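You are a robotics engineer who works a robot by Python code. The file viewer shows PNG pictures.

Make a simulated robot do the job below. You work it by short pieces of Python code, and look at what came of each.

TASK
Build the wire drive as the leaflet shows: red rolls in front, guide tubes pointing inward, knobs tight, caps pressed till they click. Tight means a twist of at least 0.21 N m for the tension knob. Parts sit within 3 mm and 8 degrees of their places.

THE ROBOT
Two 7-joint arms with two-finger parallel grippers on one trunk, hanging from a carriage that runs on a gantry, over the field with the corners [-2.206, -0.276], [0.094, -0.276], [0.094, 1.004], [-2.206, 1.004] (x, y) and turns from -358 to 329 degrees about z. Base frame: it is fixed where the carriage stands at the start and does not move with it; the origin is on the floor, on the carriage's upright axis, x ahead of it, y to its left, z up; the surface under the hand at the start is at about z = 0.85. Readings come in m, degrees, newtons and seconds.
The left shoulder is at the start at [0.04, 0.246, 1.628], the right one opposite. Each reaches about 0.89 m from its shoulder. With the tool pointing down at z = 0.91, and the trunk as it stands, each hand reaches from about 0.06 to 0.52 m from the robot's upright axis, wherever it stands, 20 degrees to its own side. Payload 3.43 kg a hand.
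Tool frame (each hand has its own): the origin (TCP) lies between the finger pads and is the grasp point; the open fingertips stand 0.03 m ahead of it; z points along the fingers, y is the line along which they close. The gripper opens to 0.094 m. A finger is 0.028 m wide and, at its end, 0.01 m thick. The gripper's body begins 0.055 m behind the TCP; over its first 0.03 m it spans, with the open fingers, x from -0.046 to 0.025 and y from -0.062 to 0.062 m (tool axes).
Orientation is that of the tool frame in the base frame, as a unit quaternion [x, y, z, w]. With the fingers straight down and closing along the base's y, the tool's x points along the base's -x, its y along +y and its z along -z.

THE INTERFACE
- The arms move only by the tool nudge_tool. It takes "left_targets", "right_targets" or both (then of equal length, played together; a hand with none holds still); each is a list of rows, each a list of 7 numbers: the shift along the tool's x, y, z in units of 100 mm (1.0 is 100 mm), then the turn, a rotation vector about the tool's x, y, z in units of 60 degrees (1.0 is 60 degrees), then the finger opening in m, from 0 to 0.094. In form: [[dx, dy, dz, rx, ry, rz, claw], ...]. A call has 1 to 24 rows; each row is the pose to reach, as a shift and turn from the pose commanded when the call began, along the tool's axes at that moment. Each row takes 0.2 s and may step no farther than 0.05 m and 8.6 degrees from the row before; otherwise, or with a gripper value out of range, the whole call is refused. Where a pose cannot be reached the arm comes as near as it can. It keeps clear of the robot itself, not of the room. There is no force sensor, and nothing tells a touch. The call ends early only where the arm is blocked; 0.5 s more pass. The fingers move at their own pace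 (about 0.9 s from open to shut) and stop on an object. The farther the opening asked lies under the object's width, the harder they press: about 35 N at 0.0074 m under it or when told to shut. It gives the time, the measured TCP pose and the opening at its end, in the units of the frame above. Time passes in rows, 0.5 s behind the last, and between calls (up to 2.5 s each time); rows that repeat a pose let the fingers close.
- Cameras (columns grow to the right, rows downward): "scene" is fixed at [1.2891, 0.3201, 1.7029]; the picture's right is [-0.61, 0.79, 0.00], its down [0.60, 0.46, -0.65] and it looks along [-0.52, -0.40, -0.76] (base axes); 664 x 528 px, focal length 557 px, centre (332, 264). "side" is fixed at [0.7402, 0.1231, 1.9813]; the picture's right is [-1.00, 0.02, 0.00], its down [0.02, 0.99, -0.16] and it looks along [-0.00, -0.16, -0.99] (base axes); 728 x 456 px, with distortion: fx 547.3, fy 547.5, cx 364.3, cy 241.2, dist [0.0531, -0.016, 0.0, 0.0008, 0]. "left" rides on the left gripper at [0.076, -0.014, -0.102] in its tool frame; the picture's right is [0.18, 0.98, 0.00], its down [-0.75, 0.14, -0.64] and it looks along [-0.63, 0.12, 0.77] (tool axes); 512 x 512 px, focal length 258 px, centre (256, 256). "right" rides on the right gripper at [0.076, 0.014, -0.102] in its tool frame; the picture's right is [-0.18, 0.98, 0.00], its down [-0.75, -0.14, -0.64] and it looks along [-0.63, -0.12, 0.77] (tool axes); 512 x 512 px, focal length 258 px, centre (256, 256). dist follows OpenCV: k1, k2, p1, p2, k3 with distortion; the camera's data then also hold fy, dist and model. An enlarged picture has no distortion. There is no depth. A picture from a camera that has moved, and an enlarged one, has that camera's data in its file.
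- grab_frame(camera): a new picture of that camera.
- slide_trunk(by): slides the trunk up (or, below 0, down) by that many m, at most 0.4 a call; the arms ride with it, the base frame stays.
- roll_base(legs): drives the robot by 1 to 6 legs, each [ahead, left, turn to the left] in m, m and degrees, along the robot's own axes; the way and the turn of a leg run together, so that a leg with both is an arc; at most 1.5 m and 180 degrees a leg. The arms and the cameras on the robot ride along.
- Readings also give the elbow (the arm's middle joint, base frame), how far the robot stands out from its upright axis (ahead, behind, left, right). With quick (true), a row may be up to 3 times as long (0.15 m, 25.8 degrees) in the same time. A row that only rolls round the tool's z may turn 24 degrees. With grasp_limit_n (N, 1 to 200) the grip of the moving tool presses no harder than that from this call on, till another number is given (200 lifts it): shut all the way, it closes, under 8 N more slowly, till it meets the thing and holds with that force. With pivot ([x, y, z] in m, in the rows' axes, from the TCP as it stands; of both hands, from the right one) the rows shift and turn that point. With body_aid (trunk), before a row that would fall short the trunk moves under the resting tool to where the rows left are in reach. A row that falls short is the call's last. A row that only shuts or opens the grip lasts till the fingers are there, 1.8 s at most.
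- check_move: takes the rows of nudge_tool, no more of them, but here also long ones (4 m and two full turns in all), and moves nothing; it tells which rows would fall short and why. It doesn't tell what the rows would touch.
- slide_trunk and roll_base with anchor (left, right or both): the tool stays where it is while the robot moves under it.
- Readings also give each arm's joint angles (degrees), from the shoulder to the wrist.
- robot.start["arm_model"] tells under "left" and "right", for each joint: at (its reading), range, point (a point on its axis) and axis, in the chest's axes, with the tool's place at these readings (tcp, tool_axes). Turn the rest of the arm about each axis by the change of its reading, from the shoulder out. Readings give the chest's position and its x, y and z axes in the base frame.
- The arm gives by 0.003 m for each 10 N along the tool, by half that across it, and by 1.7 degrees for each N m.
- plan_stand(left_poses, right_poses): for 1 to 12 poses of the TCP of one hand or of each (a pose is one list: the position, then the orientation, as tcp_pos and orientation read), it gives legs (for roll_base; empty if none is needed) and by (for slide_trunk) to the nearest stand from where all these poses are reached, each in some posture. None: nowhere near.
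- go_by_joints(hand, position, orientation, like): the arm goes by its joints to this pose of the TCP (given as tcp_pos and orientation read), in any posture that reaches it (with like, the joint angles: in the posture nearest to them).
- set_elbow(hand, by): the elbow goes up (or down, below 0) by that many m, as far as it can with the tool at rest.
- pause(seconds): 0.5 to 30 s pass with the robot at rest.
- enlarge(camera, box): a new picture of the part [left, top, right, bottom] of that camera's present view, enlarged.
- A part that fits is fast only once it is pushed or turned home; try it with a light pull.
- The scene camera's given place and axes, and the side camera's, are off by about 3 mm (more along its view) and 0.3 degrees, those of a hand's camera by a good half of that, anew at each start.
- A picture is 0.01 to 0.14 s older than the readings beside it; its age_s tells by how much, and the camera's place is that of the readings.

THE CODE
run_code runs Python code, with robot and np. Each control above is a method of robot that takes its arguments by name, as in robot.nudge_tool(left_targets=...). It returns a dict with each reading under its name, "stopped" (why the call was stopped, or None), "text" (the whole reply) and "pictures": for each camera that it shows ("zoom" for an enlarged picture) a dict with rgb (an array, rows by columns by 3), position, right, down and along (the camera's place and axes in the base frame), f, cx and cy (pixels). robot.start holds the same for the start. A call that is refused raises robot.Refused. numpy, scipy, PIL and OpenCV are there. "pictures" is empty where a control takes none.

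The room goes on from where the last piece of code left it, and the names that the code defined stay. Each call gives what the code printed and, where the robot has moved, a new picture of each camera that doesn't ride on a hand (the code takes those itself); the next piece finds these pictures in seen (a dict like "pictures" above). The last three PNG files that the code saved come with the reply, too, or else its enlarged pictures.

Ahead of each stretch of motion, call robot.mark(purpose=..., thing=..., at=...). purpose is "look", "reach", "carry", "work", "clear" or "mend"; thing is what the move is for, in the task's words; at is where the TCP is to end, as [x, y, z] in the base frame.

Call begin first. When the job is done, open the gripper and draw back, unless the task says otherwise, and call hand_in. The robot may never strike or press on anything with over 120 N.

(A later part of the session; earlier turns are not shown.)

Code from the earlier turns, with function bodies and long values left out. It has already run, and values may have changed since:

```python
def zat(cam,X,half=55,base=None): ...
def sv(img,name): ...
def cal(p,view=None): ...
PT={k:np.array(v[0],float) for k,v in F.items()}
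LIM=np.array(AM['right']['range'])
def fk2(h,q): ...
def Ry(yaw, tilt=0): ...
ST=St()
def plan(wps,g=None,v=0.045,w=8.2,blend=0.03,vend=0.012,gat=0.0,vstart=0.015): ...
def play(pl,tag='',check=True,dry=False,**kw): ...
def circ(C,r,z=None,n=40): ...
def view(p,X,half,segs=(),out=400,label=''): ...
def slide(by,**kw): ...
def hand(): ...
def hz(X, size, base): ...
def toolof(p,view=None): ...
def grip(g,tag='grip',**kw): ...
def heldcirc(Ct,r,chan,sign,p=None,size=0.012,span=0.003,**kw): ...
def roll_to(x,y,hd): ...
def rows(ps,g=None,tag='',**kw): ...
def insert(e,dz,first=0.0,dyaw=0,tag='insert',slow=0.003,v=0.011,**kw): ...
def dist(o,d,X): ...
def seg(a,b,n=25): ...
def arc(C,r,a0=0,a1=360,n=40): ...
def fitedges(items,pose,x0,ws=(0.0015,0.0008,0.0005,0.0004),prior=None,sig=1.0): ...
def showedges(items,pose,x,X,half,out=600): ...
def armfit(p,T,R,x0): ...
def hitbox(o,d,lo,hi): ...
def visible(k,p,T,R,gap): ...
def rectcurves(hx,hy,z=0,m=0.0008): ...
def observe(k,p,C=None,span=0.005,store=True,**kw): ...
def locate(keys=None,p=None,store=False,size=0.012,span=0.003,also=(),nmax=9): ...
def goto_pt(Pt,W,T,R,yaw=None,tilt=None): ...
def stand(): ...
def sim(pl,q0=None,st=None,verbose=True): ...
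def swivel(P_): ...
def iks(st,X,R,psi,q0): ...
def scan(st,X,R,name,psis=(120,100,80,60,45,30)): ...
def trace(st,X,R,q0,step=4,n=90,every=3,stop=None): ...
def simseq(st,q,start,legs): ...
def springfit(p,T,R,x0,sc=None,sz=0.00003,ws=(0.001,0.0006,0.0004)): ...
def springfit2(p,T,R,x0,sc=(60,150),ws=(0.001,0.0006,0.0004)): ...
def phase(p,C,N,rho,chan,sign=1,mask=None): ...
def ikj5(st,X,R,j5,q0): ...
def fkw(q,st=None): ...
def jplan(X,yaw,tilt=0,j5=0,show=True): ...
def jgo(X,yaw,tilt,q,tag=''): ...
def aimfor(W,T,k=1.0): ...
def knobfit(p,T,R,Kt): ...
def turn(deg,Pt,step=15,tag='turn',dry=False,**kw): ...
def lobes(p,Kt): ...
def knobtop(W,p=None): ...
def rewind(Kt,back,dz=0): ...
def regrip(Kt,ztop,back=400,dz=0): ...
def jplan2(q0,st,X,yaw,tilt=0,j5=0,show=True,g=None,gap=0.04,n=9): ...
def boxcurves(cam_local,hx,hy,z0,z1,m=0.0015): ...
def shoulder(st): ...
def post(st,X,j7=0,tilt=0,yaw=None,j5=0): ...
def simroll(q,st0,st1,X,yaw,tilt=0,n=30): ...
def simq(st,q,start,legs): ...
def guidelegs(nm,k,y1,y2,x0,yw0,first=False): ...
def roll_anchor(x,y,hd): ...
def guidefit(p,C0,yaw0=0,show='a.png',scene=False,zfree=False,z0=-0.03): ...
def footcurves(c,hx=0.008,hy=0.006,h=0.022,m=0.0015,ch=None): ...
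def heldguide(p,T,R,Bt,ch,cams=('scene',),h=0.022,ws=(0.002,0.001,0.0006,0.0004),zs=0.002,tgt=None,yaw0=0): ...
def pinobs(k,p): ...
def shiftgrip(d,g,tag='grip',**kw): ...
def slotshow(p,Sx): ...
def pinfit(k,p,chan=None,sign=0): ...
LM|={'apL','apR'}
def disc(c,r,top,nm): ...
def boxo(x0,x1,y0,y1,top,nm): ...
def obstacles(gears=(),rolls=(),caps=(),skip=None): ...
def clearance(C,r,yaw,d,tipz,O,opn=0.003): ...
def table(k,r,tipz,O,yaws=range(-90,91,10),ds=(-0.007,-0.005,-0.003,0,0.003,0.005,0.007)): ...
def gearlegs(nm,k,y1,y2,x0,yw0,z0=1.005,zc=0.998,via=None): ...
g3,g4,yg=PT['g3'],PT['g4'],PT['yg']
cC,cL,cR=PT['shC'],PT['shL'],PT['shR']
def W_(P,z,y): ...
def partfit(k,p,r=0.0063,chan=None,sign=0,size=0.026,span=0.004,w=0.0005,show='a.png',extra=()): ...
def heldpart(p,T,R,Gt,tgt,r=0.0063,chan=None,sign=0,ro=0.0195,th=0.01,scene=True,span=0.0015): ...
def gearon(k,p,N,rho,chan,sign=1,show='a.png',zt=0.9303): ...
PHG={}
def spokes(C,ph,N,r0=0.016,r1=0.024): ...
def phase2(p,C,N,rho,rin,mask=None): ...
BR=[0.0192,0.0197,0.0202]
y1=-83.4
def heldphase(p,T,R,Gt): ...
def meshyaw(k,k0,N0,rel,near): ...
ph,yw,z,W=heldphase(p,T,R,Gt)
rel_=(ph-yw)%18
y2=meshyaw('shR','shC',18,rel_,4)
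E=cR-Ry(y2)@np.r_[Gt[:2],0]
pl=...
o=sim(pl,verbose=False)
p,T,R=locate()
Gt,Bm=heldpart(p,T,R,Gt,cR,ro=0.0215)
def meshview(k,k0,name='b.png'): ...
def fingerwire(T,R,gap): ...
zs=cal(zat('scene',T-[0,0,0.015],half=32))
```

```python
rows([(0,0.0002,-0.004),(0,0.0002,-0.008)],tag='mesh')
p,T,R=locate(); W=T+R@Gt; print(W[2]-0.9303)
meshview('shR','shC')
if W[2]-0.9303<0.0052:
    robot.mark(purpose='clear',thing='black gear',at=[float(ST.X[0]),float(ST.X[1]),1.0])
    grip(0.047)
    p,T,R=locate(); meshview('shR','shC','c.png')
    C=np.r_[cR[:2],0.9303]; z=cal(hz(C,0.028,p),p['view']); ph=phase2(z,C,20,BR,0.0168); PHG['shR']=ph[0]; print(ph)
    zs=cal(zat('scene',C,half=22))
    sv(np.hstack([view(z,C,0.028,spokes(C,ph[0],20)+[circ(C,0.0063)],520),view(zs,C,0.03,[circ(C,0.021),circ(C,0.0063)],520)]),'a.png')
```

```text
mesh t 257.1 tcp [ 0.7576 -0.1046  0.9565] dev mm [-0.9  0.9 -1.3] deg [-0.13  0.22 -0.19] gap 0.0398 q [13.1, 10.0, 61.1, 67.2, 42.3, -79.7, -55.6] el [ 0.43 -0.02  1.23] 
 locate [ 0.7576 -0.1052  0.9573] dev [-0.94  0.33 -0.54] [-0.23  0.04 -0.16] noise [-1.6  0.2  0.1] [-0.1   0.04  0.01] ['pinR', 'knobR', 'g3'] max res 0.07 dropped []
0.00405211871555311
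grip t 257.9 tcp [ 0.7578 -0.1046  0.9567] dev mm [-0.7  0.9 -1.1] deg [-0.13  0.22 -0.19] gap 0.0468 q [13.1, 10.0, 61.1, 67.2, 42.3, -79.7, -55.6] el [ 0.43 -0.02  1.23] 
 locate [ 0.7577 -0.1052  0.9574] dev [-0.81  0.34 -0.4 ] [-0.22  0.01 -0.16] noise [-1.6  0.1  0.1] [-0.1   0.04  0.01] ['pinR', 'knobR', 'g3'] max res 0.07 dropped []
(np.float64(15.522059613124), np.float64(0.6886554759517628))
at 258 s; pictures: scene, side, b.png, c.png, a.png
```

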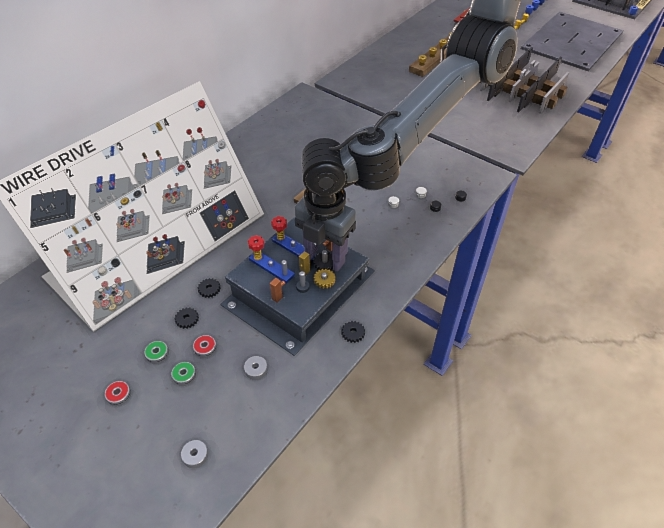

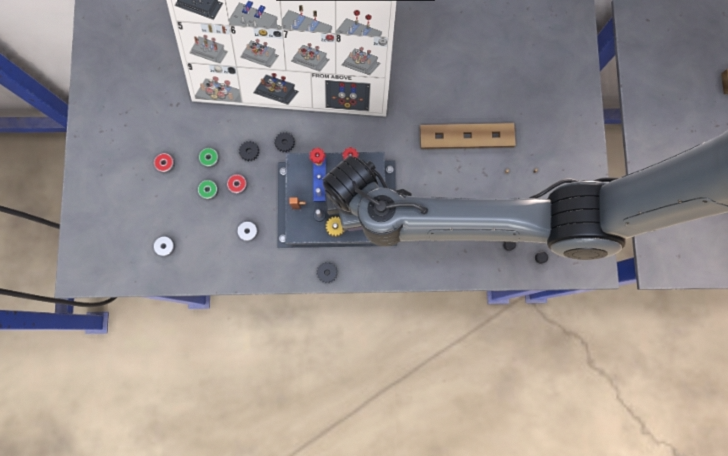

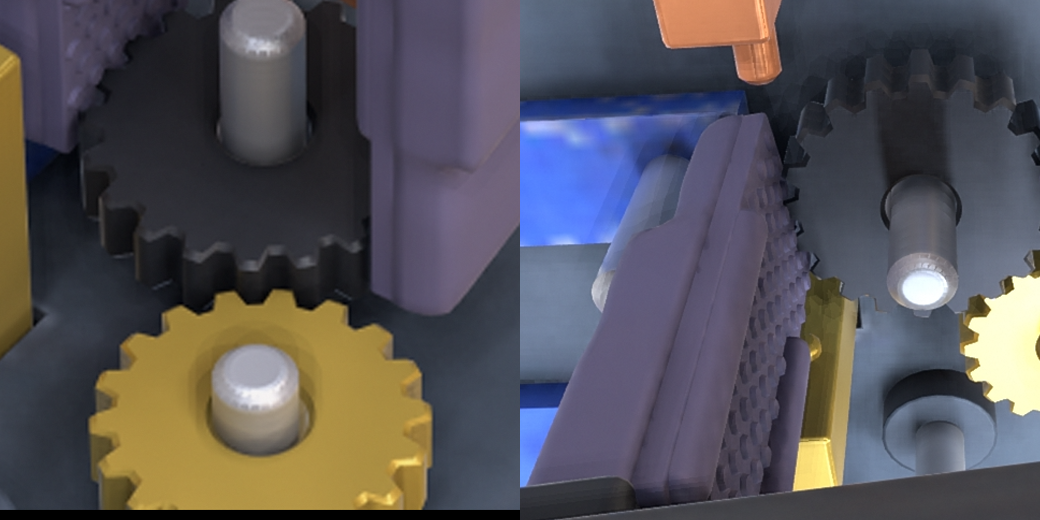

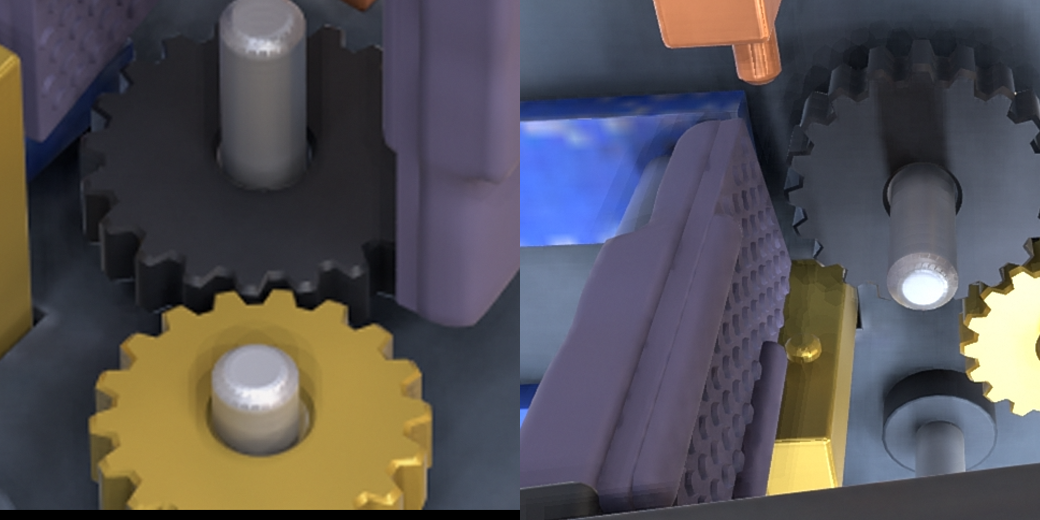

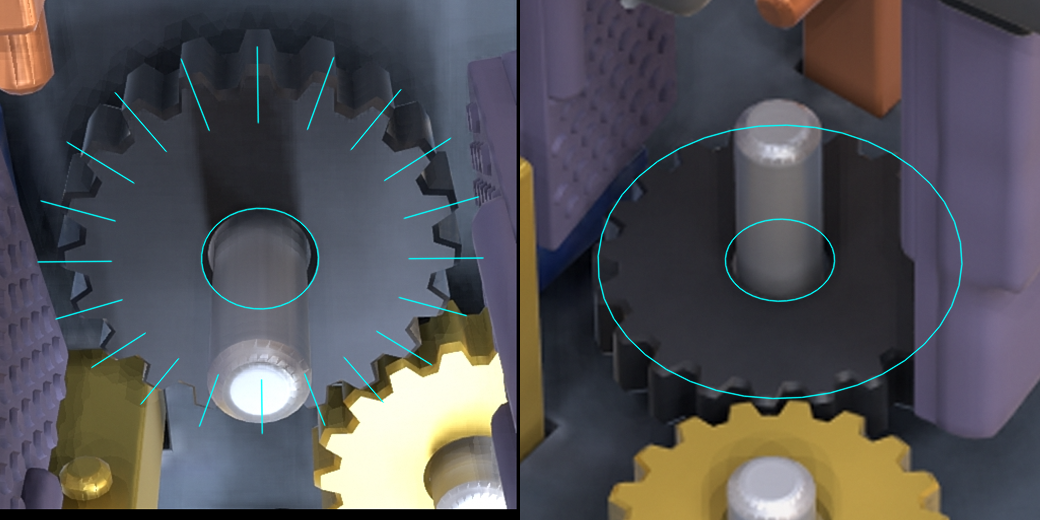

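```python
y1=-0.2; d=0.0042; Pk=g3-Ry(y1)[:,0]*d
robot.mark(purpose='reach',thing='second black gear',at=[float(Pk[0]),float(Pk[1]),0.8836])
pl=plan([W_(ST.X,1.003,ST.yaw),(0.80,-0.02,0.998,2,0),W_(Pk,0.965,y1),W_(Pk,0.909,y1)],g=0.057,gat=0.45,blend=[0.011,0.03,0.025])
o=sim(pl,verbose=False); print(len(pl),o[-1][0].round(0),min(a[2] for a in o),any(a[4] for a in o)); print([ (a[0][:3].round(3).tolist(),a[1]) for a in pl[:5]])
play(pl,'over g3')
LM.add('shR')
p,T,R=locate(keys=['g3'])
c,Ct,z=partfit('g3',p); ph=phase2(z,c,20,BR,0.0168); print(ph)
sv(view(z,c,0.028,spokes(c,ph[0],20)+[circ(c,0.0215)],600),'a.png')
```

```text
7 [ 31.  19.  58.  31.  34. -59. -34.] 26.457131993911318 False
[([0.759, -0.106, 0.981], 0.047), ([0.768, -0.086, 1.002], 0.047), ([0.787, -0.047, 1.0], 0.047), ([0.806, -0.013, 0.986], 0.057), ([0.818, 0.002, 0.953], 0.057)]
over g3 t 259.8 tcp [0.8179 0.0033 0.9085] dev mm [-0.5  0.9 -0.5] deg [-0.23 -0.11  0.09] gap 0.0569 q [29.5, 18.7, 57.5, 33.0, 32.5, -60.1, -32.2] el [0.52 0.01 1.28] 
 locate [0.8167 0.0029 0.9082] dev [-1.75  0.48 -0.81] [-0.17 -0.05 -0.05] noise [ 0.5 -0.9  0.3] [-0.01 -0.01 -0.  ] ['g3'] max res 0.0 dropped []
  g3 seen at [0.8136 0.0033 0.8605] r 6.27 e 0.007 in tool [ 2.64 -0.31 47.4 ]
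(np.float64(7.950025625972863), np.float64(0.9155866604275319))
at 260 s; pictures: scene, side, a.png
```

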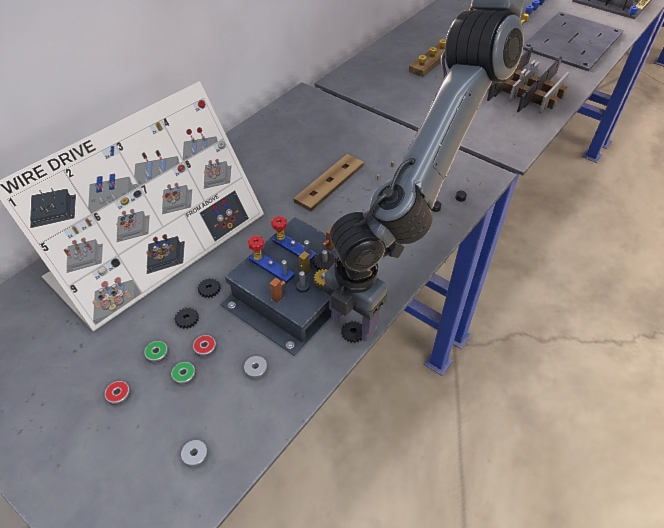

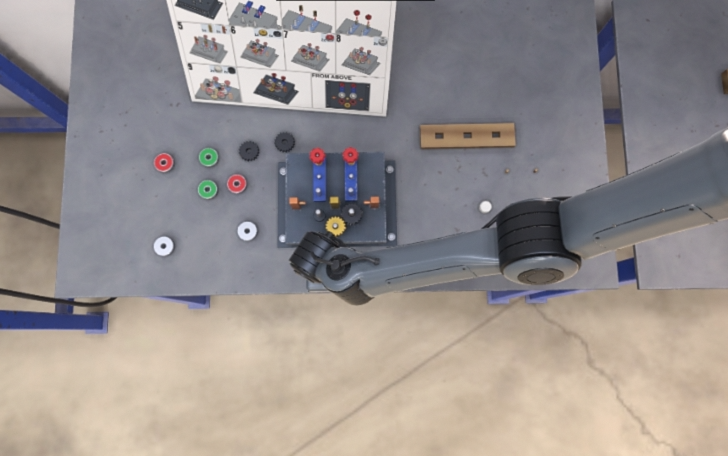

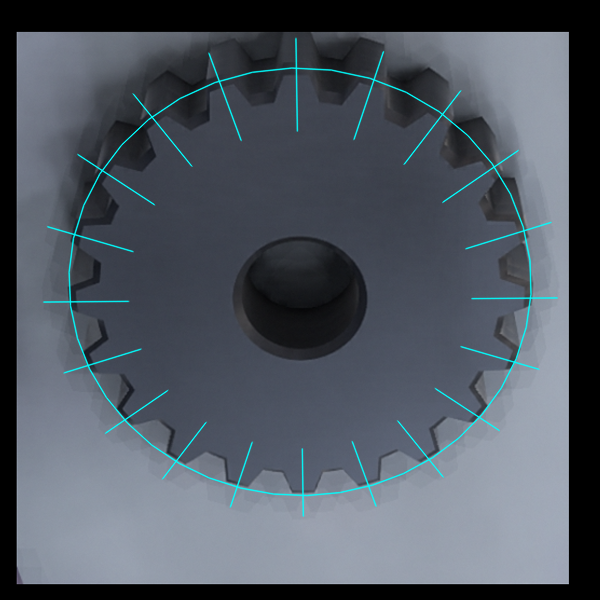

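```python
slide(-0.0245)
p,T,R=locate(keys=['g3'])
c,Ct,z=partfit('g3',p); print(R.T@(g3-T)*1000)
C=np.r_[cR[:2],0.9303]; zs=cal(zat('scene',C,half=26)); zd=cal(zat('side',C,half=30))
cc=np.r_[cC[:2],0.9303]
sv(np.hstack([view(z_,C+[0.012,0.008,0],0.042,[circ(C,0.0212),circ(C,0.0063),circ(cc,0.019),circ(cc,0.0063)],650) for z_ in(zs,zd)]),'b.png')
```

```text
slide t 260.8 tcp [0.8177 0.003  0.8837] dev mm [-0.7  0.6 -0.8] deg [-0.23 -0.11  0.09] gap 0.0569 q [29.8, 18.8, 58.2, 32.5, 33.2, -59.5, -33.3] el [0.52 0.01 1.26] 
chest [0.0873, 0.0635, 1.5226] [0.0853, 0.0624, 54.7] [-0.674, 0.107] [0.2524, 0.6826, 1.0923]
 locate [0.8163 0.0018 0.8842] dev [-2.11 -0.59 -0.3 ] [-0.2  -0.08  0.1 ] noise [ 0.2 -0.2  0.1] [-0. -0. -0.] ['g3'] max res 0.0 dropped []
  g3 seen at [0.8139 0.0026 0.8605] r 6.29 e 0.006 in tool [ 2.21  0.69 23.55]
[ 2.128   0.6789 23.6898]
at 261 s; pictures: scene, side, a.png, b.png
```

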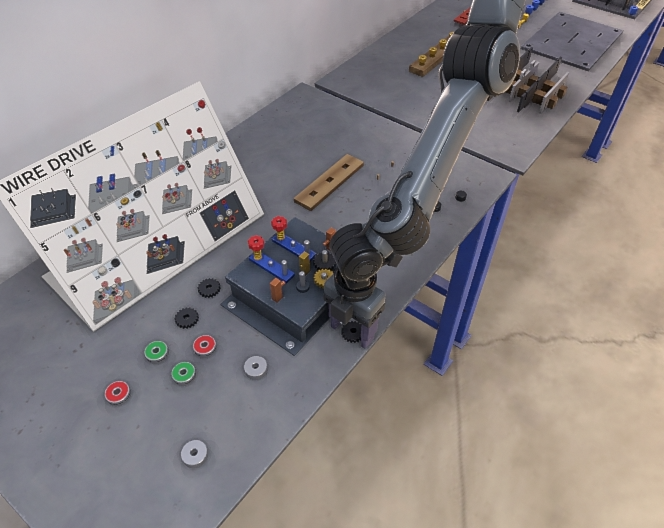

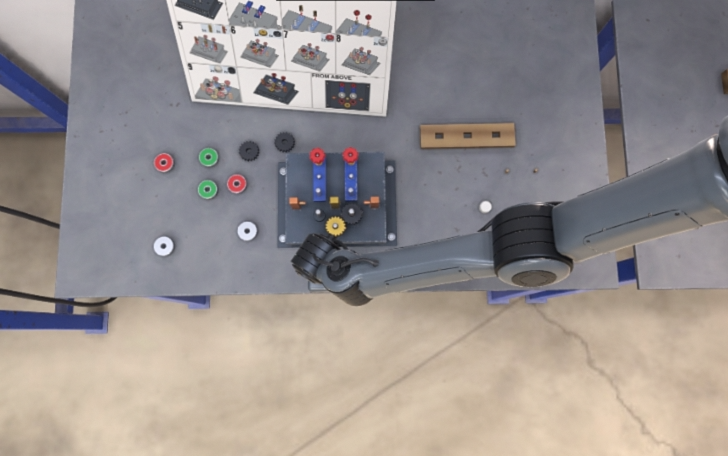

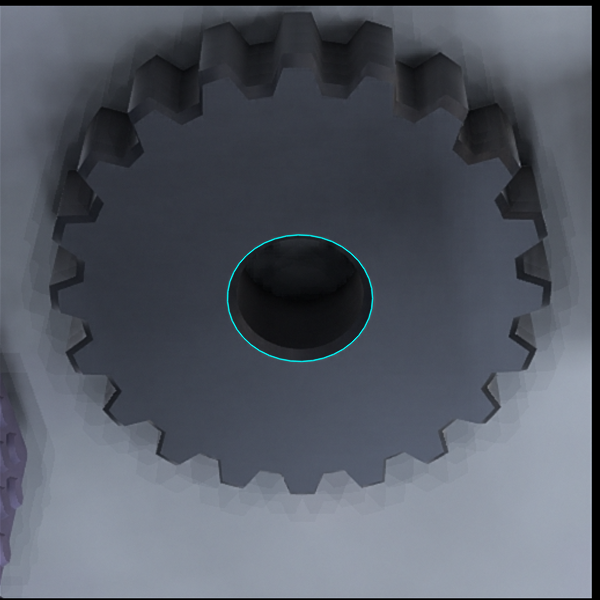

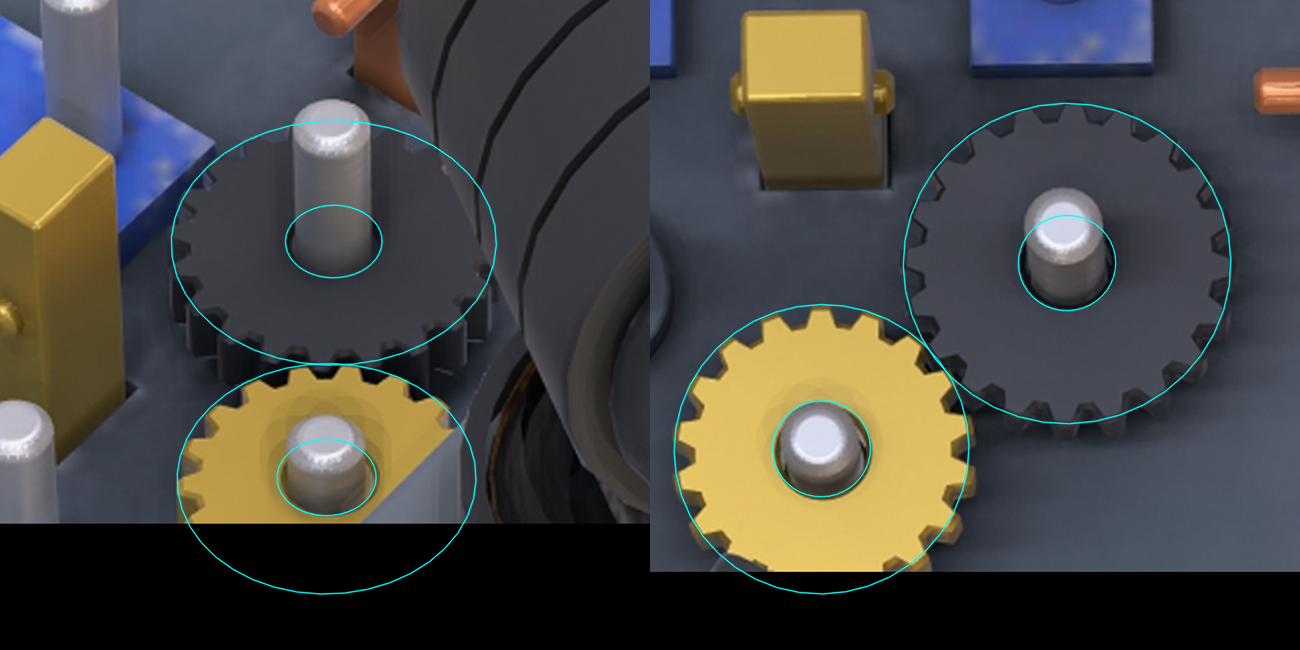

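```python
shiftgrip([0.0016,0.0005,-0.0003],0.037)
LM.discard('g3')
p=hand(); o=heldcirc(np.array([0.004,0,0.0233]),0.0063,None,0,p,span=0.0025,w=0.0005); Gt=o[0]; print(Gt*1000,o[1])
T,R=toolof(p); ph,yw,z,W=heldphase(p,T,R,Gt); rel_=(ph-yw)%18; y2=meshyaw('shL','shC',18,rel_,-6); print(ph,yw,rel_,y2, clearance(cL,0.0213,y2,Gt[0],0.9263,obstacles(['shC','shR'],skip='shL')))
E=cL-Ry(y2)@np.r_[Gt[:2],0]
robot.mark(purpose='carry',thing='second black gear',at=[float(E[0]),float(E[1]),0.957])
pl=plan([W_(ST.X,0.975,y1),(0.824,-0.05,1.006,y2,0),W_(E,1.006,y2),W_(E,0.997,y2)],blend=[0.03,0.02,0.008],vstart=0.01)
o=sim(pl,verbose=False); print(len(pl),o[-1][0].round(0),min(a[2] for a in o),any(a[4] for a in o))
assert not any(a[4] for a in o) and min(a[2] for a in o)>5
play(pl,'over shL')
LM.discard('shL')
p,T,R=locate()
Gt,Bm=heldpart(p,T,R,Gt,cL,ro=0.0215)
```

```text
grip t 261.6 tcp [0.8183 0.0036 0.8838] dev mm [-1.7  0.7 -0.4] deg [-0.23 -0.11  0.09] gap 0.0394 q [30.2, 19.2, 58.0, 31.6, 32.9, -59.1, -32.9] el [0.52 0.01 1.26] 
[ 4.1726  0.008  23.3   ] 0.0062753385943076214
8.063261854740102 -0.20751793380884295 8.270779788548944 -6.768033579321028 (np.float64(0.0029151836211737947), 'apL')
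7 [ 20.  22.  54.  57.  52. -84. -48.] 27.92983989896352 False
over shL t 263.4 tcp [ 0.827  -0.1044  0.9967] dev mm [-2.1  0.8 -0.3] deg [ 0.11 -0.12  0.23] gap 0.0394 q [19.1, 21.3, 54.4, 58.9, 50.3, -85.2, -46.0] el [ 0.5  -0.03  1.24] 
 locate [ 0.8267 -0.1047  0.9972] dev [-2.34  0.47  0.18] [ 0.09 -0.08  0.26] noise [-1.  -0.5 -0.9] [ 0.02  0.   -0.02] ['shR', 'apR', 'pinL', 'knobL', 'pinR'] max res 0.06 dropped [('shC', np.float64(1.1))]
 in tool [ 3.94 -0.03 23.3 ] r 6.1 bottom [ 0.8229 -0.1042  0.9639] to target [-2.07  0.44 11.62]
at 263 s; pictures: scene, side, a.png
```

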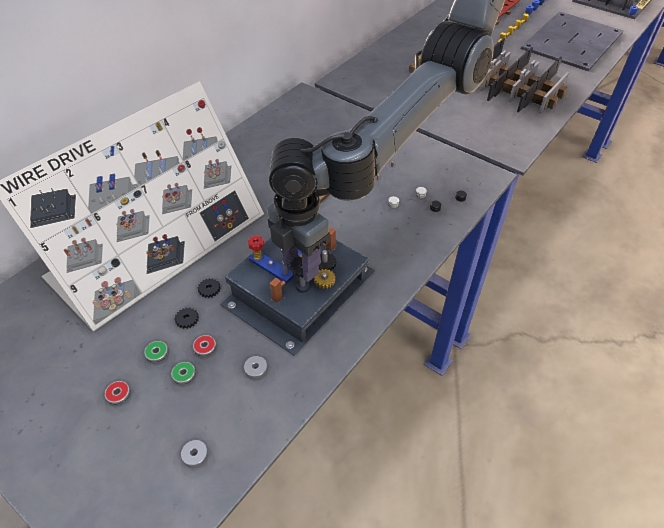

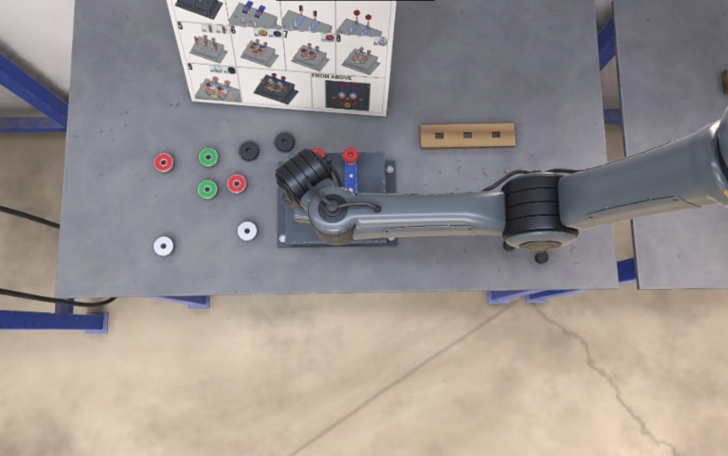

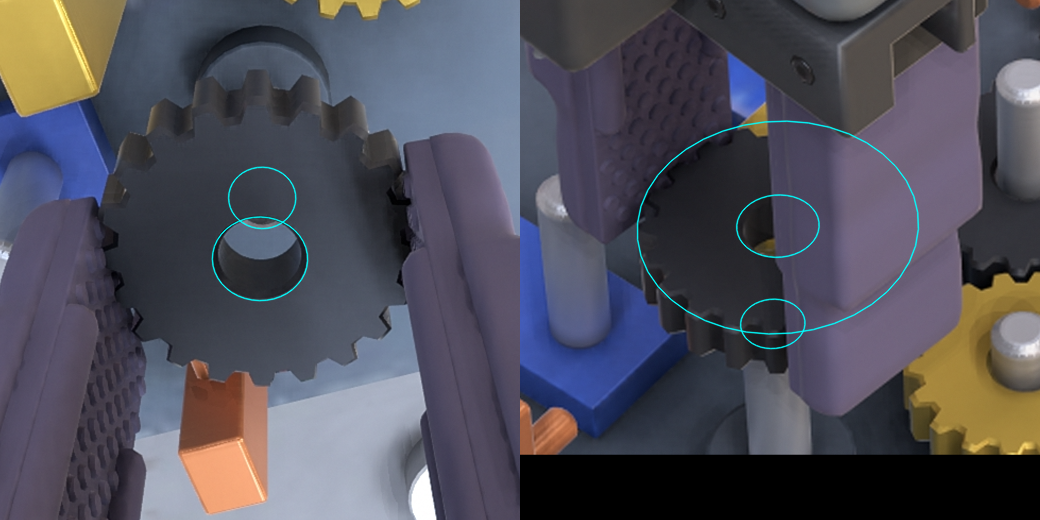

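```python
Gt=np.array([0.00415,0,0.0233])
insert([0.0014,-0.0003],0.0305,first=0.004,slow=0.004,v=0.008)
p,T,R=locate(); W=T+R@Gt; print((W-cL)*1000,W[2]-0.9403)
meshview('shL','shC')
```

```text
insert t 265.0 tcp [ 0.8298 -0.1054  0.9654] dev mm [-0.7  0.1 -1.1] deg [-0.01 -0.11  0.23] gap 0.0394 q [22.1, 21.3, 59.4, 52.2, 44.9, -77.6, -44.3] el [ 0.51 -0.03  1.25] 
 locate [ 0.829  -0.1052  0.9657] dev [-1.46  0.29 -0.76] [ 0.05 -0.1   0.24] noise [ 0.6 -0.4  0. ] [ 0.01 -0.02  0.  ] ['shR', 'apR', 'pinL', 'pinR', 'knobL'] max res 0.07 dropped [('shC', np.float64(1.32))]
[ 0.0034 -0.0139 -9.8209] 0.0021346908761680217
at 265 s; pictures: scene, side, b.png
```

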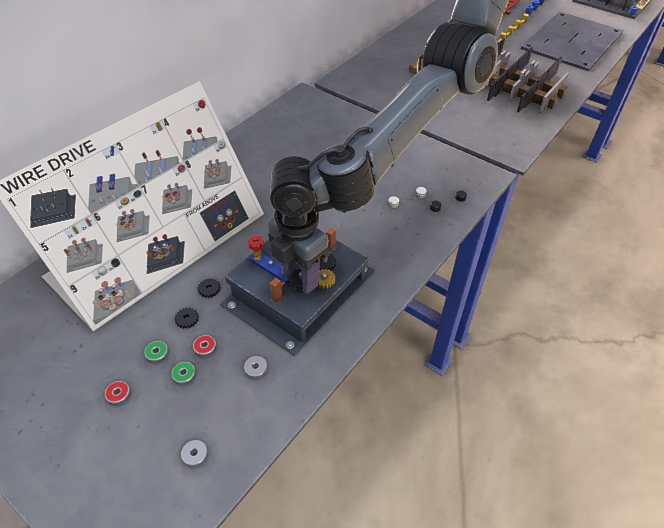

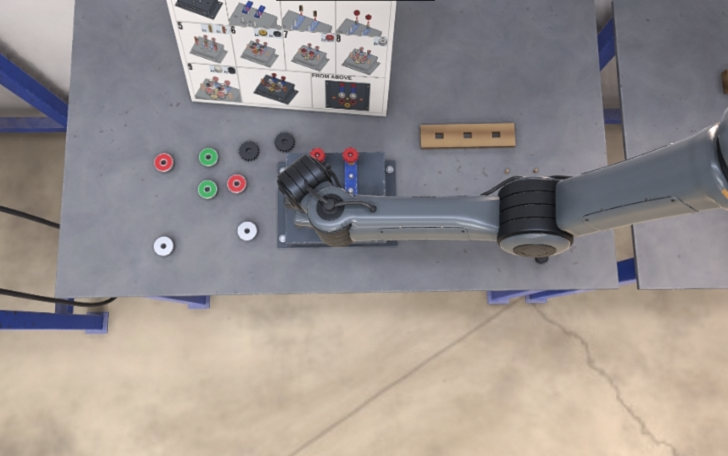

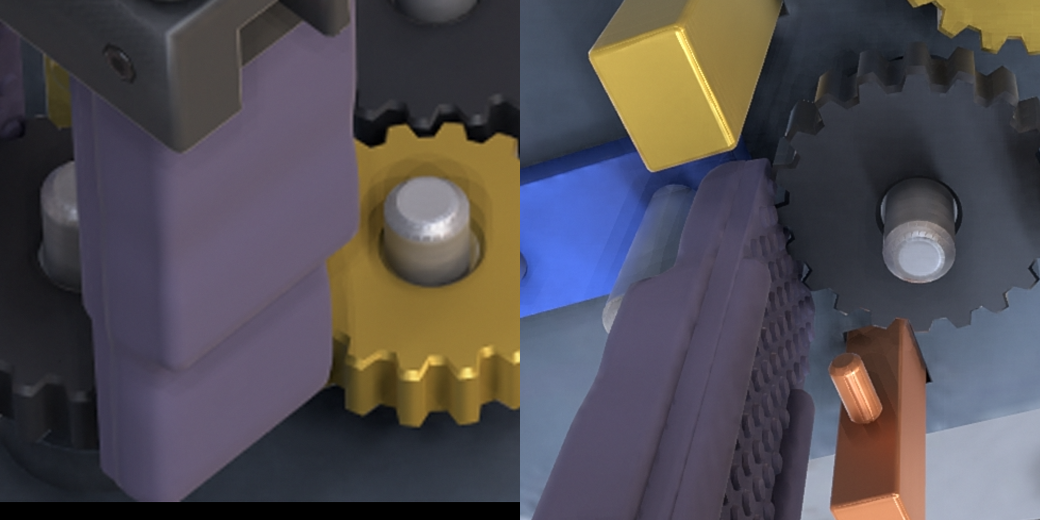

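```python
rows([(0,0.0001,-0.0045),(0,0.0001,-0.0085)],tag='mesh')
p,T,R=locate(); W=T+R@Gt; print(W[2]-0.9303)
if W[2]-0.9303<0.005:
    robot.mark(purpose='clear',thing='second black gear',at=[float(ST.X[0]),float(ST.X[1]),1.0])
    grip(0.047)
    p,T,R=locate()
    C=np.r_[cL[:2],0.9303]; z=cal(hz(C,0.028,p),p['view']); ph=phase2(z,C,20,BR,0.0168); PHG['shL']=ph[0]; print(ph)
    zs=cal(zat('scene',C,half=22))
    sv(np.hstack([view(z,C,0.028,spokes(C,ph[0],20)+[circ(C,0.0063),circ(C,0.0212)],520),view(zs,C,0.03,[circ(C,0.0212),circ(C,0.0063)],520)]),'a.png')
```

```text
mesh t 265.8 tcp [ 0.8288 -0.1056  0.9575] dev mm [-1.7 -0.2 -0.5] deg [-0.01 -0.11  0.23] gap 0.0394 q [22.6, 21.3, 60.6, 50.5, 43.5, -75.8, -43.7] el [ 0.51 -0.02  1.25] 
 locate [ 0.8286 -0.1053  0.9576] dev [-1.93  0.09 -0.37] [ 0.06 -0.13  0.22] noise [-0.3 -0.4 -0.5] [ 0.01 -0.    0.05] ['shR', 'apR', 'pinL', 'pinR', 'knobL'] max res 0.07 dropped [('shC', np.float64(1.41))]
0.004023396108768895
grip t 267.0 tcp [ 0.8287 -0.1054  0.9575] dev mm [-1.8 -0.  -0.5] deg [ 0.11 -0.12  0.23] gap 0.0466 q [22.6, 21.3, 60.6, 50.6, 43.6, -75.8, -43.7] el [ 0.51 -0.02  1.25] 
 locate [ 0.8285 -0.1051  0.9575] dev [-2.    0.29 -0.54] [ 0.04 -0.14  0.24] noise [-0.3 -0.3 -0.7] [-0.03 -0.01  0.07] ['shC', 'shR', 'apR', 'pinL', 'pinR', 'knobL'] max res 0.09 dropped []
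(np.float64(1.9798608242812932), np.float64(0.5209488352601289))
at 267 s; pictures: scene, side, a.png
```

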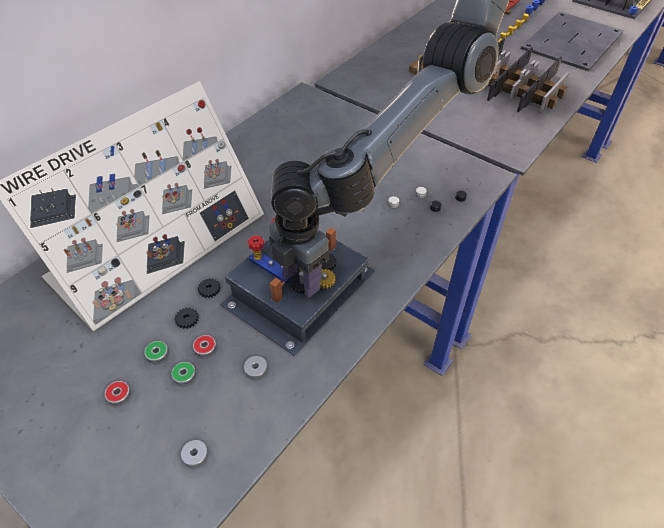

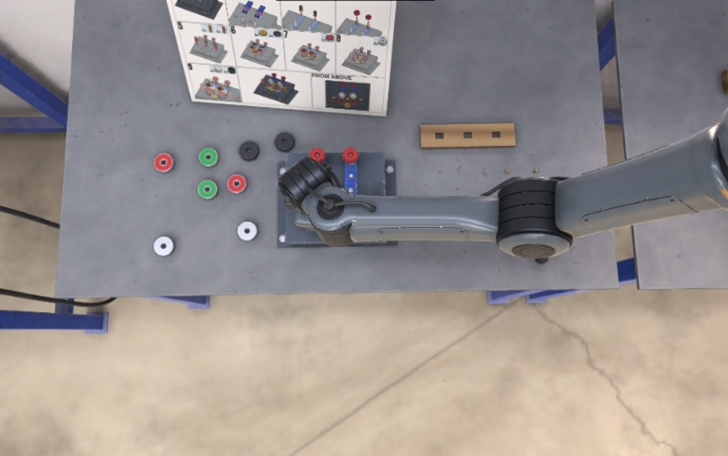

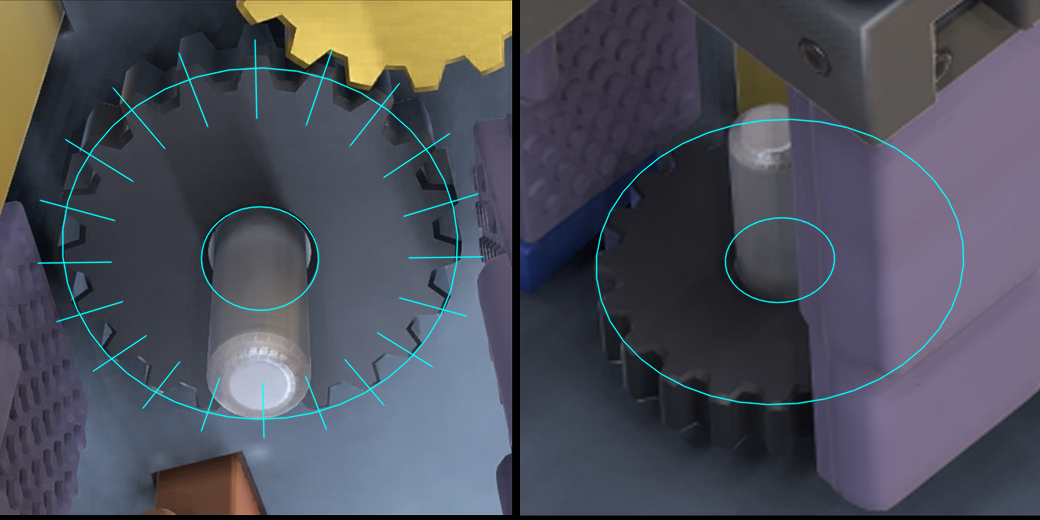

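```python
T_,R_,P_,A_=fk2('right',np.array([0,0,0,2,0,0,0.])); print(np.round(P_,3),T_.round(3))
def hmax(X,yaw,tilt,stxy,j4min=20):
    for z in np.arange(1.55,1.08,-0.01):
        q,e,az=post(tuple(stxy)+(z,),X,yaw=yaw,tilt=tilt)
        if e<0.3 and q[3]>j4min: return round(z,2),q.round(0),fkw(q,tuple(stxy)+(z,))[2].round(2)
def hmin(X,yaw,tilt,stxy,j6min=-105):
    for z in np.arange(1.1,1.6,0.01):
        q,e,az=post(tuple(stxy)+(z,),X,yaw=yaw,tilt=tilt)
        if e<0.3 and q[5]>j6min: return round(z,2),q.round(0),fkw(q,tuple(stxy)+(z,))[2].round(2)
sB=(0.093,-0.115,72); print(shoulder(sB+(1.3,)))
for k in('g2','g1','red2','grey2'): print(k,hmax(np.r_[PT[k][:2],0.884],90,0,sB))
def leanTCP(C,yaw,tilt,zc,back=0.002):
    """TCP for a leaning grip: the low fingertip corner at height zc, 'back' behind the part's axis"""
    R_=Ry(yaw,tilt); f=np.array([np.cos(np.radians(yaw)),np.sin(np.radians(yaw)),0]); return np.r_[C[:2],zc]-f*back-R_@[0.0135,0,0.03]
for k,yw in(('red1',-5),('grey1',7)):
    for t in(35,40,45,50): print(k,t,hmax(leanTCP(PT[k],yw,t,0.853),yw,t,sB))
for k in('apL','apR','shL'): print(k,hmin(np.r_[PT[k][:2],1.005],90,0,sB),hmin(np.r_[PT[k][:2],1.005],90,0,sB,-93))
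for k in('apR','shR'): print(k,'lean',hmin(leanTCP(PT[k],0,45,0.975),0,45,sB,-92))
```

```text
[[ 0.04  -0.173  0.   ]
 [ 0.04  -0.246  0.   ]
 [ 0.04  -0.246 -0.102]
 [ 0.071 -0.246 -0.339]
 [ 0.05  -0.246 -0.623]
 [ 0.053 -0.246 -0.701]
 [ 0.055 -0.246 -0.756]] [ 0.059 -0.246 -0.891]
[ 0.3395 -0.153   1.3   ]
g2 (np.float64(1.46), array([   5.,   42.,   83.,   27.,    0.,  -70., -103.]), array([ 0.58, -0.21,  1.23]))
g1 (np.float64(1.33), array([  12.,   55.,   75.,   25.,    0.,  -81., -100.]), array([ 0.63, -0.2 ,  1.16]))
red2 (np.float64(1.29), array([ 24.,  57.,  62.,  24.,   0., -83., -93.]), array([ 0.65, -0.17,  1.15]))
grey2 (np.float64(1.35), array([ 31.,  49.,  52.,  22.,   0., -77., -84.]), array([ 0.64, -0.12,  1.18]))
red1 35 None
red1 40 (np.float64(1.16), array([ 28.,  65.,  61.,  22.,   0., -50.,  -1.]), array([ 0.66, -0.19,  1.06]))
red1 45 (np.float64(1.21), array([ 23.,  60.,  66.,  22.,  -0., -40.,  -2.]), array([ 0.65, -0.18,  1.08]))
red1 50 (np.float64(1.24), array([ 20.,  57.,  69.,  22.,  -0., -31.,  -2.]), array([ 0.64, -0.18,  1.09]))
grey1 35 (np.float64(1.1), array([ 57.,  61.,  30.,  20.,   0., -60.,  -0.]), array([ 0.67, -0.11,  1.04]))
grey1 40 (np.float64(1.19), array([ 44.,  56.,  41.,  20.,   0., -47.,  -0.]), array([ 0.66, -0.12,  1.08]))
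grey1 45 (np.float64(1.23), array([ 38.,  53.,  46.,  21.,   0., -38.,  -1.]), array([ 0.65, -0.12,  1.1 ]))
grey1 50 (np.float64(1.25), array([ 33.,  49.,  50.,  24.,  -0., -31.,  -1.]), array([ 0.64, -0.12,  1.09]))
apL (np.float64(1.45), array([   6.,   16.,   71.,   88.,    0., -105.,  -89.]), array([ 0.47, -0.15,  1.13])) (np.float64(1.53), array([  5.,  15.,  71.,  76.,   0., -92., -89.]), array([ 0.46, -0.15,  1.21]))
apR (np.float64(1.47), array([   2.,    5.,   71.,   99.,    0., -104.,  -89.]), array([ 0.4 , -0.15,  1.14])) (np.float64(1.55), array([  2.,   5.,  71.,  87.,   0., -92., -89.]), array([ 0.4 , -0.15,  1.22]))
shL (np.float64(1.45), array([   7.,   16.,   65.,   87.,    0., -104.,  -84.]), array([ 0.47, -0.14,  1.14])) (np.float64(1.53), array([  7.,  15.,  65.,  76.,   0., -92., -84.]), array([ 0.46, -0.14,  1.21]))
apR lean (np.float64(1.24), array([ -4.,  -4.,  70., 141.,   0., -91.,   3.]), array([ 0.34, -0.17,  0.9 ]))
shR lean (np.float64(1.25), array([-17.,   3.,  57., 140.,   0., -91.,  23.]), array([ 0.36, -0.24,  0.92]))
at 267 s; pictures: none, as the robot has not moved
```

```python
g1,g2=PT['g1'],PT['g2']; aL,aR=PT['apL'],PT['apR']; r1,r2_,gr1,gr2=PT['red1'],PT['red2'],PT['grey1'],PT['grey2']
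def runsim(st,q,pose,steps):
    st=list(st); pose=list(pose)
    for nm,w in steps:
        if nm=='slide': st[3]+=w; pose[2]+=w; print('   slide -> chest',round(st[3],3),'tcp z',round(pose[2],3)); continue
        sv_=(ST.X.copy(),ST.yaw,ST.tilt); ST.X=np.array(pose[:3]);ST.yaw=pose[3];ST.tilt=pose[4]
        pl=plan(w); o=sim(pl,q,st,verbose=False); ST.X,ST.yaw,ST.tilt=sv_
        q=o[-1][0]; Q=np.array([a[0] for a in o]); M=np.minimum(Q-LIM[:,0],LIM[:,1]-Q).min(0); EL=np.array([a[3] for a in o])
        print(nm.ljust(9),len(pl),q.round(0),'margin j%d %d'%(M.argmin()+1,M.min()),'err',round(max(a[1] for a in o),4),'el',EL[-1].round(2),'el min y,z',EL[:,1].min().round(2),EL[:,2].min().round(2),'ZONE' if any(a[4] for a in o) else '')
        pose=list(pl[-1][0])
    return st,q,pose
def Lp(C,yaw,tilt,zc): return tuple(leanTCP(C,yaw,tilt,zc))+(yaw,tilt)
q0=np.array(ST.r['right_joint angles'])
_,q,pose=runsim(stand(),q0,list(ST.X)+[ST.yaw,0],[('lift',[W_(ST.X,1.005,ST.yaw)])])
stB=sB+(stand()[3],); Tn,Rn,_=fkw(q,stB); pose=list(Tn)+[ST.yaw+17.3,0]; print(np.round(pose,3))
gears=[('to g2',[(0.90,-0.17,1.005,55,0),W_(g2,1.0,90),W_(g2,0.982,90)]),('slide',-0.07),('down',[W_(g2,0.884,90)]),
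 ('put apL',[W_(g2,0.95,90),(0.895,-0.2,1.008,90,0),W_(aL,1.008,90),W_(aL,0.956,90)]),
 ('to g1',[W_(aL,1.005,90),(0.9,-0.2,1.02,90,0),W_(g1,1.04,90)]),('slide',-0.13),('down',[W_(g1,0.884,90)]),('slide',0.15),
 ('put apR',[(0.85,-0.16,1.02,90,0),W_(aR,1.008,90),W_(aR,0.956,90)])]
st,q,pose=runsim(stB,q,pose,gears); SG=(st,q,pose)
rolls=[('to red2',[W_(aR,1.005,90),(0.87,-0.16,1.02,45,14),Lp(r2_,0,30,0.95),Lp(r2_,0,30,0.933)]),('slide',-0.05),('down',[Lp(r2_,0,30,0.853)]),
 ('put shL',[Lp(r2_,0,30,0.94),(0.90,-0.13,1.01,0,30),Lp(cL,0,30,0.98),Lp(cL,0,30,0.934)]),
 ('to red1',[Lp(cL,0,30,0.985),Lp(r1,-5,45,1.1)]),('slide',-0.215),('down',[Lp(r1,-5,45,0.853)]),('slide',0.18),
 ('put shR',[Lp(cR,0,45,0.99),Lp(cR,0,45,0.934)]),
 ('to grey1',[Lp(cR,0,45,0.985),Lp(gr1,5,45,1.045)]),('slide',-0.16),('down',[Lp(gr1,5,45,0.853)]),('slide',0.16),
 ('put apR',[Lp(aR,0,45,0.99),Lp(aR,0,45,0.947)]),
 ('to grey2',[Lp(aR,0,45,0.985),(0.88,-0.11,1.03,45,20),W_(gr2,0.96,90)]),('slide',-0.045),('down',[W_(gr2,0.886,90)]),('slide',0.125),
 ('put apL',[W_(aL,1.008,90),W_(aL,0.965,90)])]
st,q,pose=runsim(st,q,pose,rolls)
```

```text
lift      3 [ 19.  22.  53.  59.  51. -87. -46.] margin j6 28 err 0.0 el [ 0.5  -0.04  1.24] el min y,z -0.04 1.24 
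[ 0.854 -0.054  1.005 10.532  0.   ]
to g2     11 [   4.   37.   83.   42.   -0.  -79. -102.] margin j6 28 err 0.0 el [ 0.56 -0.2   1.27] el min y,z -0.2 1.24 
   slide -> chest 1.452 tcp z 0.912
down      2 [   5.   40.   83.   31.   -0.  -72. -102.] margin j4 29 err 0.0 el [ 0.58 -0.21  1.22] el min y,z -0.21 1.21 
put apL   8 [  5.  15.  70.  81.   5. -97. -93.] margin j6 11 err 0.0 el [ 0.46 -0.15  1.14] el min y,z -0.2 1.14 
to g1     7 [  11.   52.   76.   36.    0.  -88. -100.] margin j6 11 err 0.0 el [ 0.62 -0.2   1.27] el min y,z -0.2 1.14 
   slide -> chest 1.322 tcp z 0.91
down      2 [  12.   54.   76.   28.    0.  -83. -100.] margin j4 26 err 0.0 el [ 0.63 -0.2   1.15] el min y,z -0.2 1.15 
   slide -> chest 1.472 tcp z 1.034
put apR   9 [  1.   5.  70.  91.   5. -96. -93.] margin j6 11 err 0.0 el [ 0.4  -0.15  1.14] el min y,z -0.19 1.14 
to red2   14 [ 29.  32.  93.  48.  25. -46. -51.] margin j6 11 err 0.0 el [ 0.57 -0.09  1.23] el min y,z -0.16 1.14 
   slide -> chest 1.422 tcp z 0.916
down      2 [ 28.  34.  95.  40.  21. -41. -49.] margin j4 37 err 0.0 el [ 0.58 -0.1   1.19] el min y,z -0.1 1.19 
put shL   9 [ 24.  -4.  76. 100.  47. -63. -59.] margin j2 19 err 0.0 el [ 0.39 -0.02  1.12] el min y,z -0.09 1.11 
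to red1   11 [ 42.  59.  79.  26.  24. -38. -44.] margin j5 19 err 0.0 el [ 0.66 -0.15  1.32] el min y,z -0.15 1.11 
   slide -> chest 1.207 tcp z 0.916
down      2 [ 39.  62.  81.  15.  19. -32. -39.] margin j4 12 err 0.0 el [ 0.67 -0.17  1.11] el min y,z -0.17 1.1 
   slide -> chest 1.387 tcp z 1.064
put shR   12 [ 40. -23. 102. 121.   9. -51. -52.] margin j2 0 err 0.0071 el [0.3  0.07 1.14] el min y,z -0.11 1.12 
to grey1  12 [ 58.  49.  75.  22.  29. -29. -55.] margin j2 0 err 0.0039 el [ 0.66 -0.07  1.29] el min y,z -0.07 1.14 
   slide -> chest 1.227 tcp z 0.916
down      2 [ 53.  54.  64.  10.  19. -27. -35.] margin j4 7 err 0.0 el [ 0.66 -0.1   1.13] el min y,z -0.1 1.13 
   slide -> chest 1.387 tcp z 1.044
put apR   12 [ 73.   0. 133. 123.  -0. -58. -90.] margin j3 14 err 0.0 el [0.46 0.14 1.27] el min y,z -0.04 1.27 
to grey2  14 [  51.   54.   49.    5.   41.  -68. -123.] margin j5 0 err 0.0167 el [ 0.66 -0.1   1.29] el min y,z -0.11 1.16 
   slide -> chest 1.342 tcp z 0.915
down      2 [  43.   53.   50.    8.   26.  -70. -109.] margin j4 4 err 0.0 el [ 0.65 -0.1   1.22] el min y,z -0.1 1.22 
   slide -> chest 1.467 tcp z 1.011
put apL   6 [-14. 147.  99.   2.  84.  -2. 172.] margin j2 0 err 1.2528 el [ 0.51 -0.14  1.76] el min y,z -0.29 1.37
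at 267 s; pictures: none, as the robot has not moved
```

```python
play(plan([W_(ST.X,1.008,ST.yaw)],vend=0.03),'lift')
robot.mark(purpose='reach',thing='third black gear',at=[float(g2[0]),float(g2[1]-0.005),0.8836])
r=roll_to(0.093,-0.115,72)
LM.add('shL')
p,T,R=locate()
print(ST.X,ST.yaw)
for k in('g1','g2'):
    try:
        z=cal(hz(PT[k],0.03,p),p['view']); print(k,phase2(z,PT[k],20,BR,0.0168))
    except Exception as ex: print(ex)
    print(k,[np.round(phase2(cal(zat(c,PT[k],half=20)),PT[k],20,BR,0.0168),2) for c in('side','scene')])
sv(p['rgb'],'b.png')
```

```text
lift t 267.9 tcp [ 0.8279 -0.1058  1.0063] dev mm [-2.6 -0.4 -1.7] deg [-0.01 -0.23  0.23] gap 0.0466 q [18.1, 21.8, 52.7, 60.7, 51.1, -87.6, -45.6] el [ 0.5  -0.04  1.24] 
roll t 269.6 tcp [ 0.853  -0.0556  1.0061] dev mm [-1.3 -3.4 -1.9] deg [ 0.01 -0.11  0.12] gap 0.0466 q [18.1, 21.9, 52.7, 60.6, 51.0, -87.6, -45.6] el [ 0.52 -0.09  1.24] 
[0.0928, -0.1123, 71.9] [0.0933, -0.1117, 1.523] [[0.311, 0.9504, 0.0], [-0.9504, 0.311, 0.0], [0.0, 0.0, 1.0]] [0.0691, 0.5281, 1.0918] [-0.0574, 0.1902, 1.2484]
 locate [ 0.8521 -0.0559  1.0072] dev [-2.21 -3.74 -0.78] [ 0.01 -0.16  0.14] noise [-0.3 -0.7  0.1] [-0.   -0.04  0.  ] ['shL', 'apL', 'pinL', 'grey2', 'g1'] max res 0.04 dropped [('shC', np.float64(1.06))]
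[ 0.8543 -0.0522  1.008 ] 10.431966420678975
g1 (np.float64(11.005906214585245), np.float64(1.1918879132537719))
g1 [array([11.04,  1.21]), array([11.03,  1.15])]
g2 (np.float64(6.4887998945124865), np.float64(0.5712994730471247))
g2 [array([6.58, 1.15]), array([6.56, 1.14])]
at 270 s; pictures: scene, side, b.png
```

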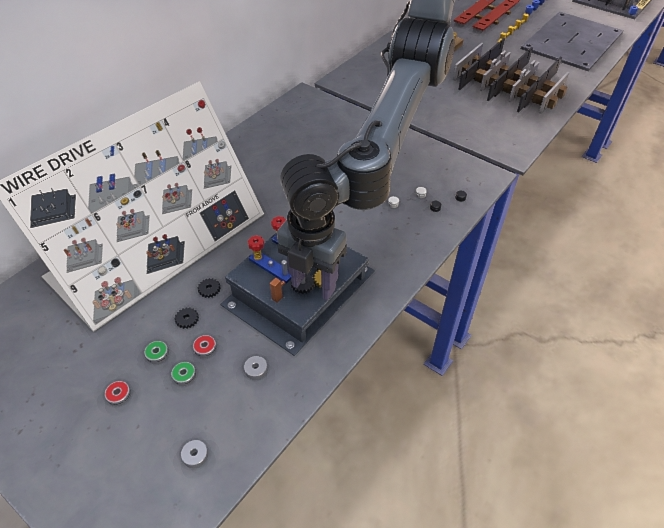

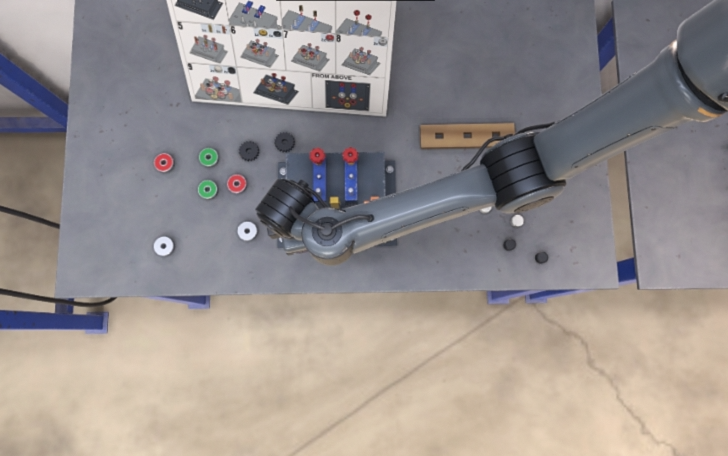

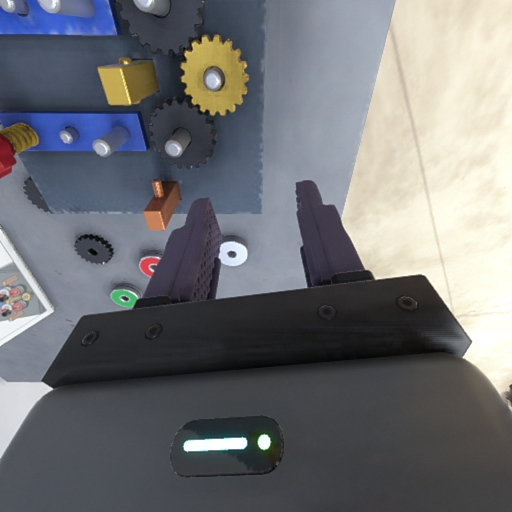

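```python
ST.X=ST.X+[-0.001,-0.0036,-0.0003]
print(meshyaw('apL','shL',20,9,90),meshyaw('apR','shR',20,9,90))
AG=['shC','shL','shR']
for k,g_ in(('apL',AG),('apR',AG+['apL'])):
    y_=meshyaw(k,'sh'+k[-1],20,9,90); print(k,y_,[(d,np.round(clearance(PT[k],0.0213,y_,d/1000,0.924,obstacles(g_,skip=k))[0]*1000,1)) for d in(-3,-4,-5,-6,-7)])
y1=87.6; d=-0.0055; Pk=g2-Ry(y1)[:,0]*d
pl=plan([(0.895,-0.17,1.007,55,0),W_(Pk,1.0,y1),W_(Pk,0.980,y1)],g=0.057,blend=[0.03,0.015])
o=sim(pl,verbose=False); print(len(pl),o[-1][0].round(0),min(a[2] for a in o),any(a[4] for a in o))
play(pl,'over g2')
slide(-0.068)
p,T,R=locate()
c,Ct,z=partfit('g2',p); sv(p['rgb'],'b.png')
```

```text
86.92122290310323 94.11786228363621
apL 86.92122290310323 [(-3, np.float64(1.4)), (-4, np.float64(2.4)), (-5, np.float64(3.4)), (-6, np.float64(4.4)), (-7, np.float64(5.4))]
apR 94.11786228363621 [(-3, np.float64(0.1)), (-4, np.float64(1.0)), (-5, np.float64(2.0)), (-6, np.float64(3.0)), (-7, np.float64(4.0))]
11 [   4.   38.   84.   40.    0.  -78. -101.] 27.181034262794398 False
over g2 t 272.3 tcp [ 0.9022 -0.2833  0.9786] dev mm [-0.9  1.2 -1.4] deg [ 0.08 -0.24 -0.03] gap 0.0564 q [3.4, 36.6, 84.1, 42.1, -1.3, -78.7, -99.7] el [ 0.56 -0.2   1.27] 
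slide t 273.6 tcp [ 0.903  -0.2833  0.9106] dev mm [-0.1  1.2 -1.4] deg [ 0.24 -0.25  0.13] gap 0.0564 q [3.8, 36.6, 84.1, 41.9, 0.7, -78.6, -101.8] el [ 0.56 -0.2   1.2 ] 
chest [0.0931, -0.1136, 1.4555] [0.0929, -0.1128, 71.9] [-0.607, 0.174] [0.0704, 0.5285, 1.0257]
 locate [ 0.9011 -0.2832  0.9117] dev [-2.06  1.31 -0.28] [ 0.16 -0.05  0.05] noise [-0.9 -0.6 -0. ] [-0.01  0.01 -0.02] ['g2', 'grn1'] max res 0.01 dropped []
  g2 seen at [ 0.9043 -0.2785  0.8605] r 6.28 e 0.006 in tool [-4.13 -2.09 51.23]
at 274 s; pictures: scene, side, a.png, b.png
```

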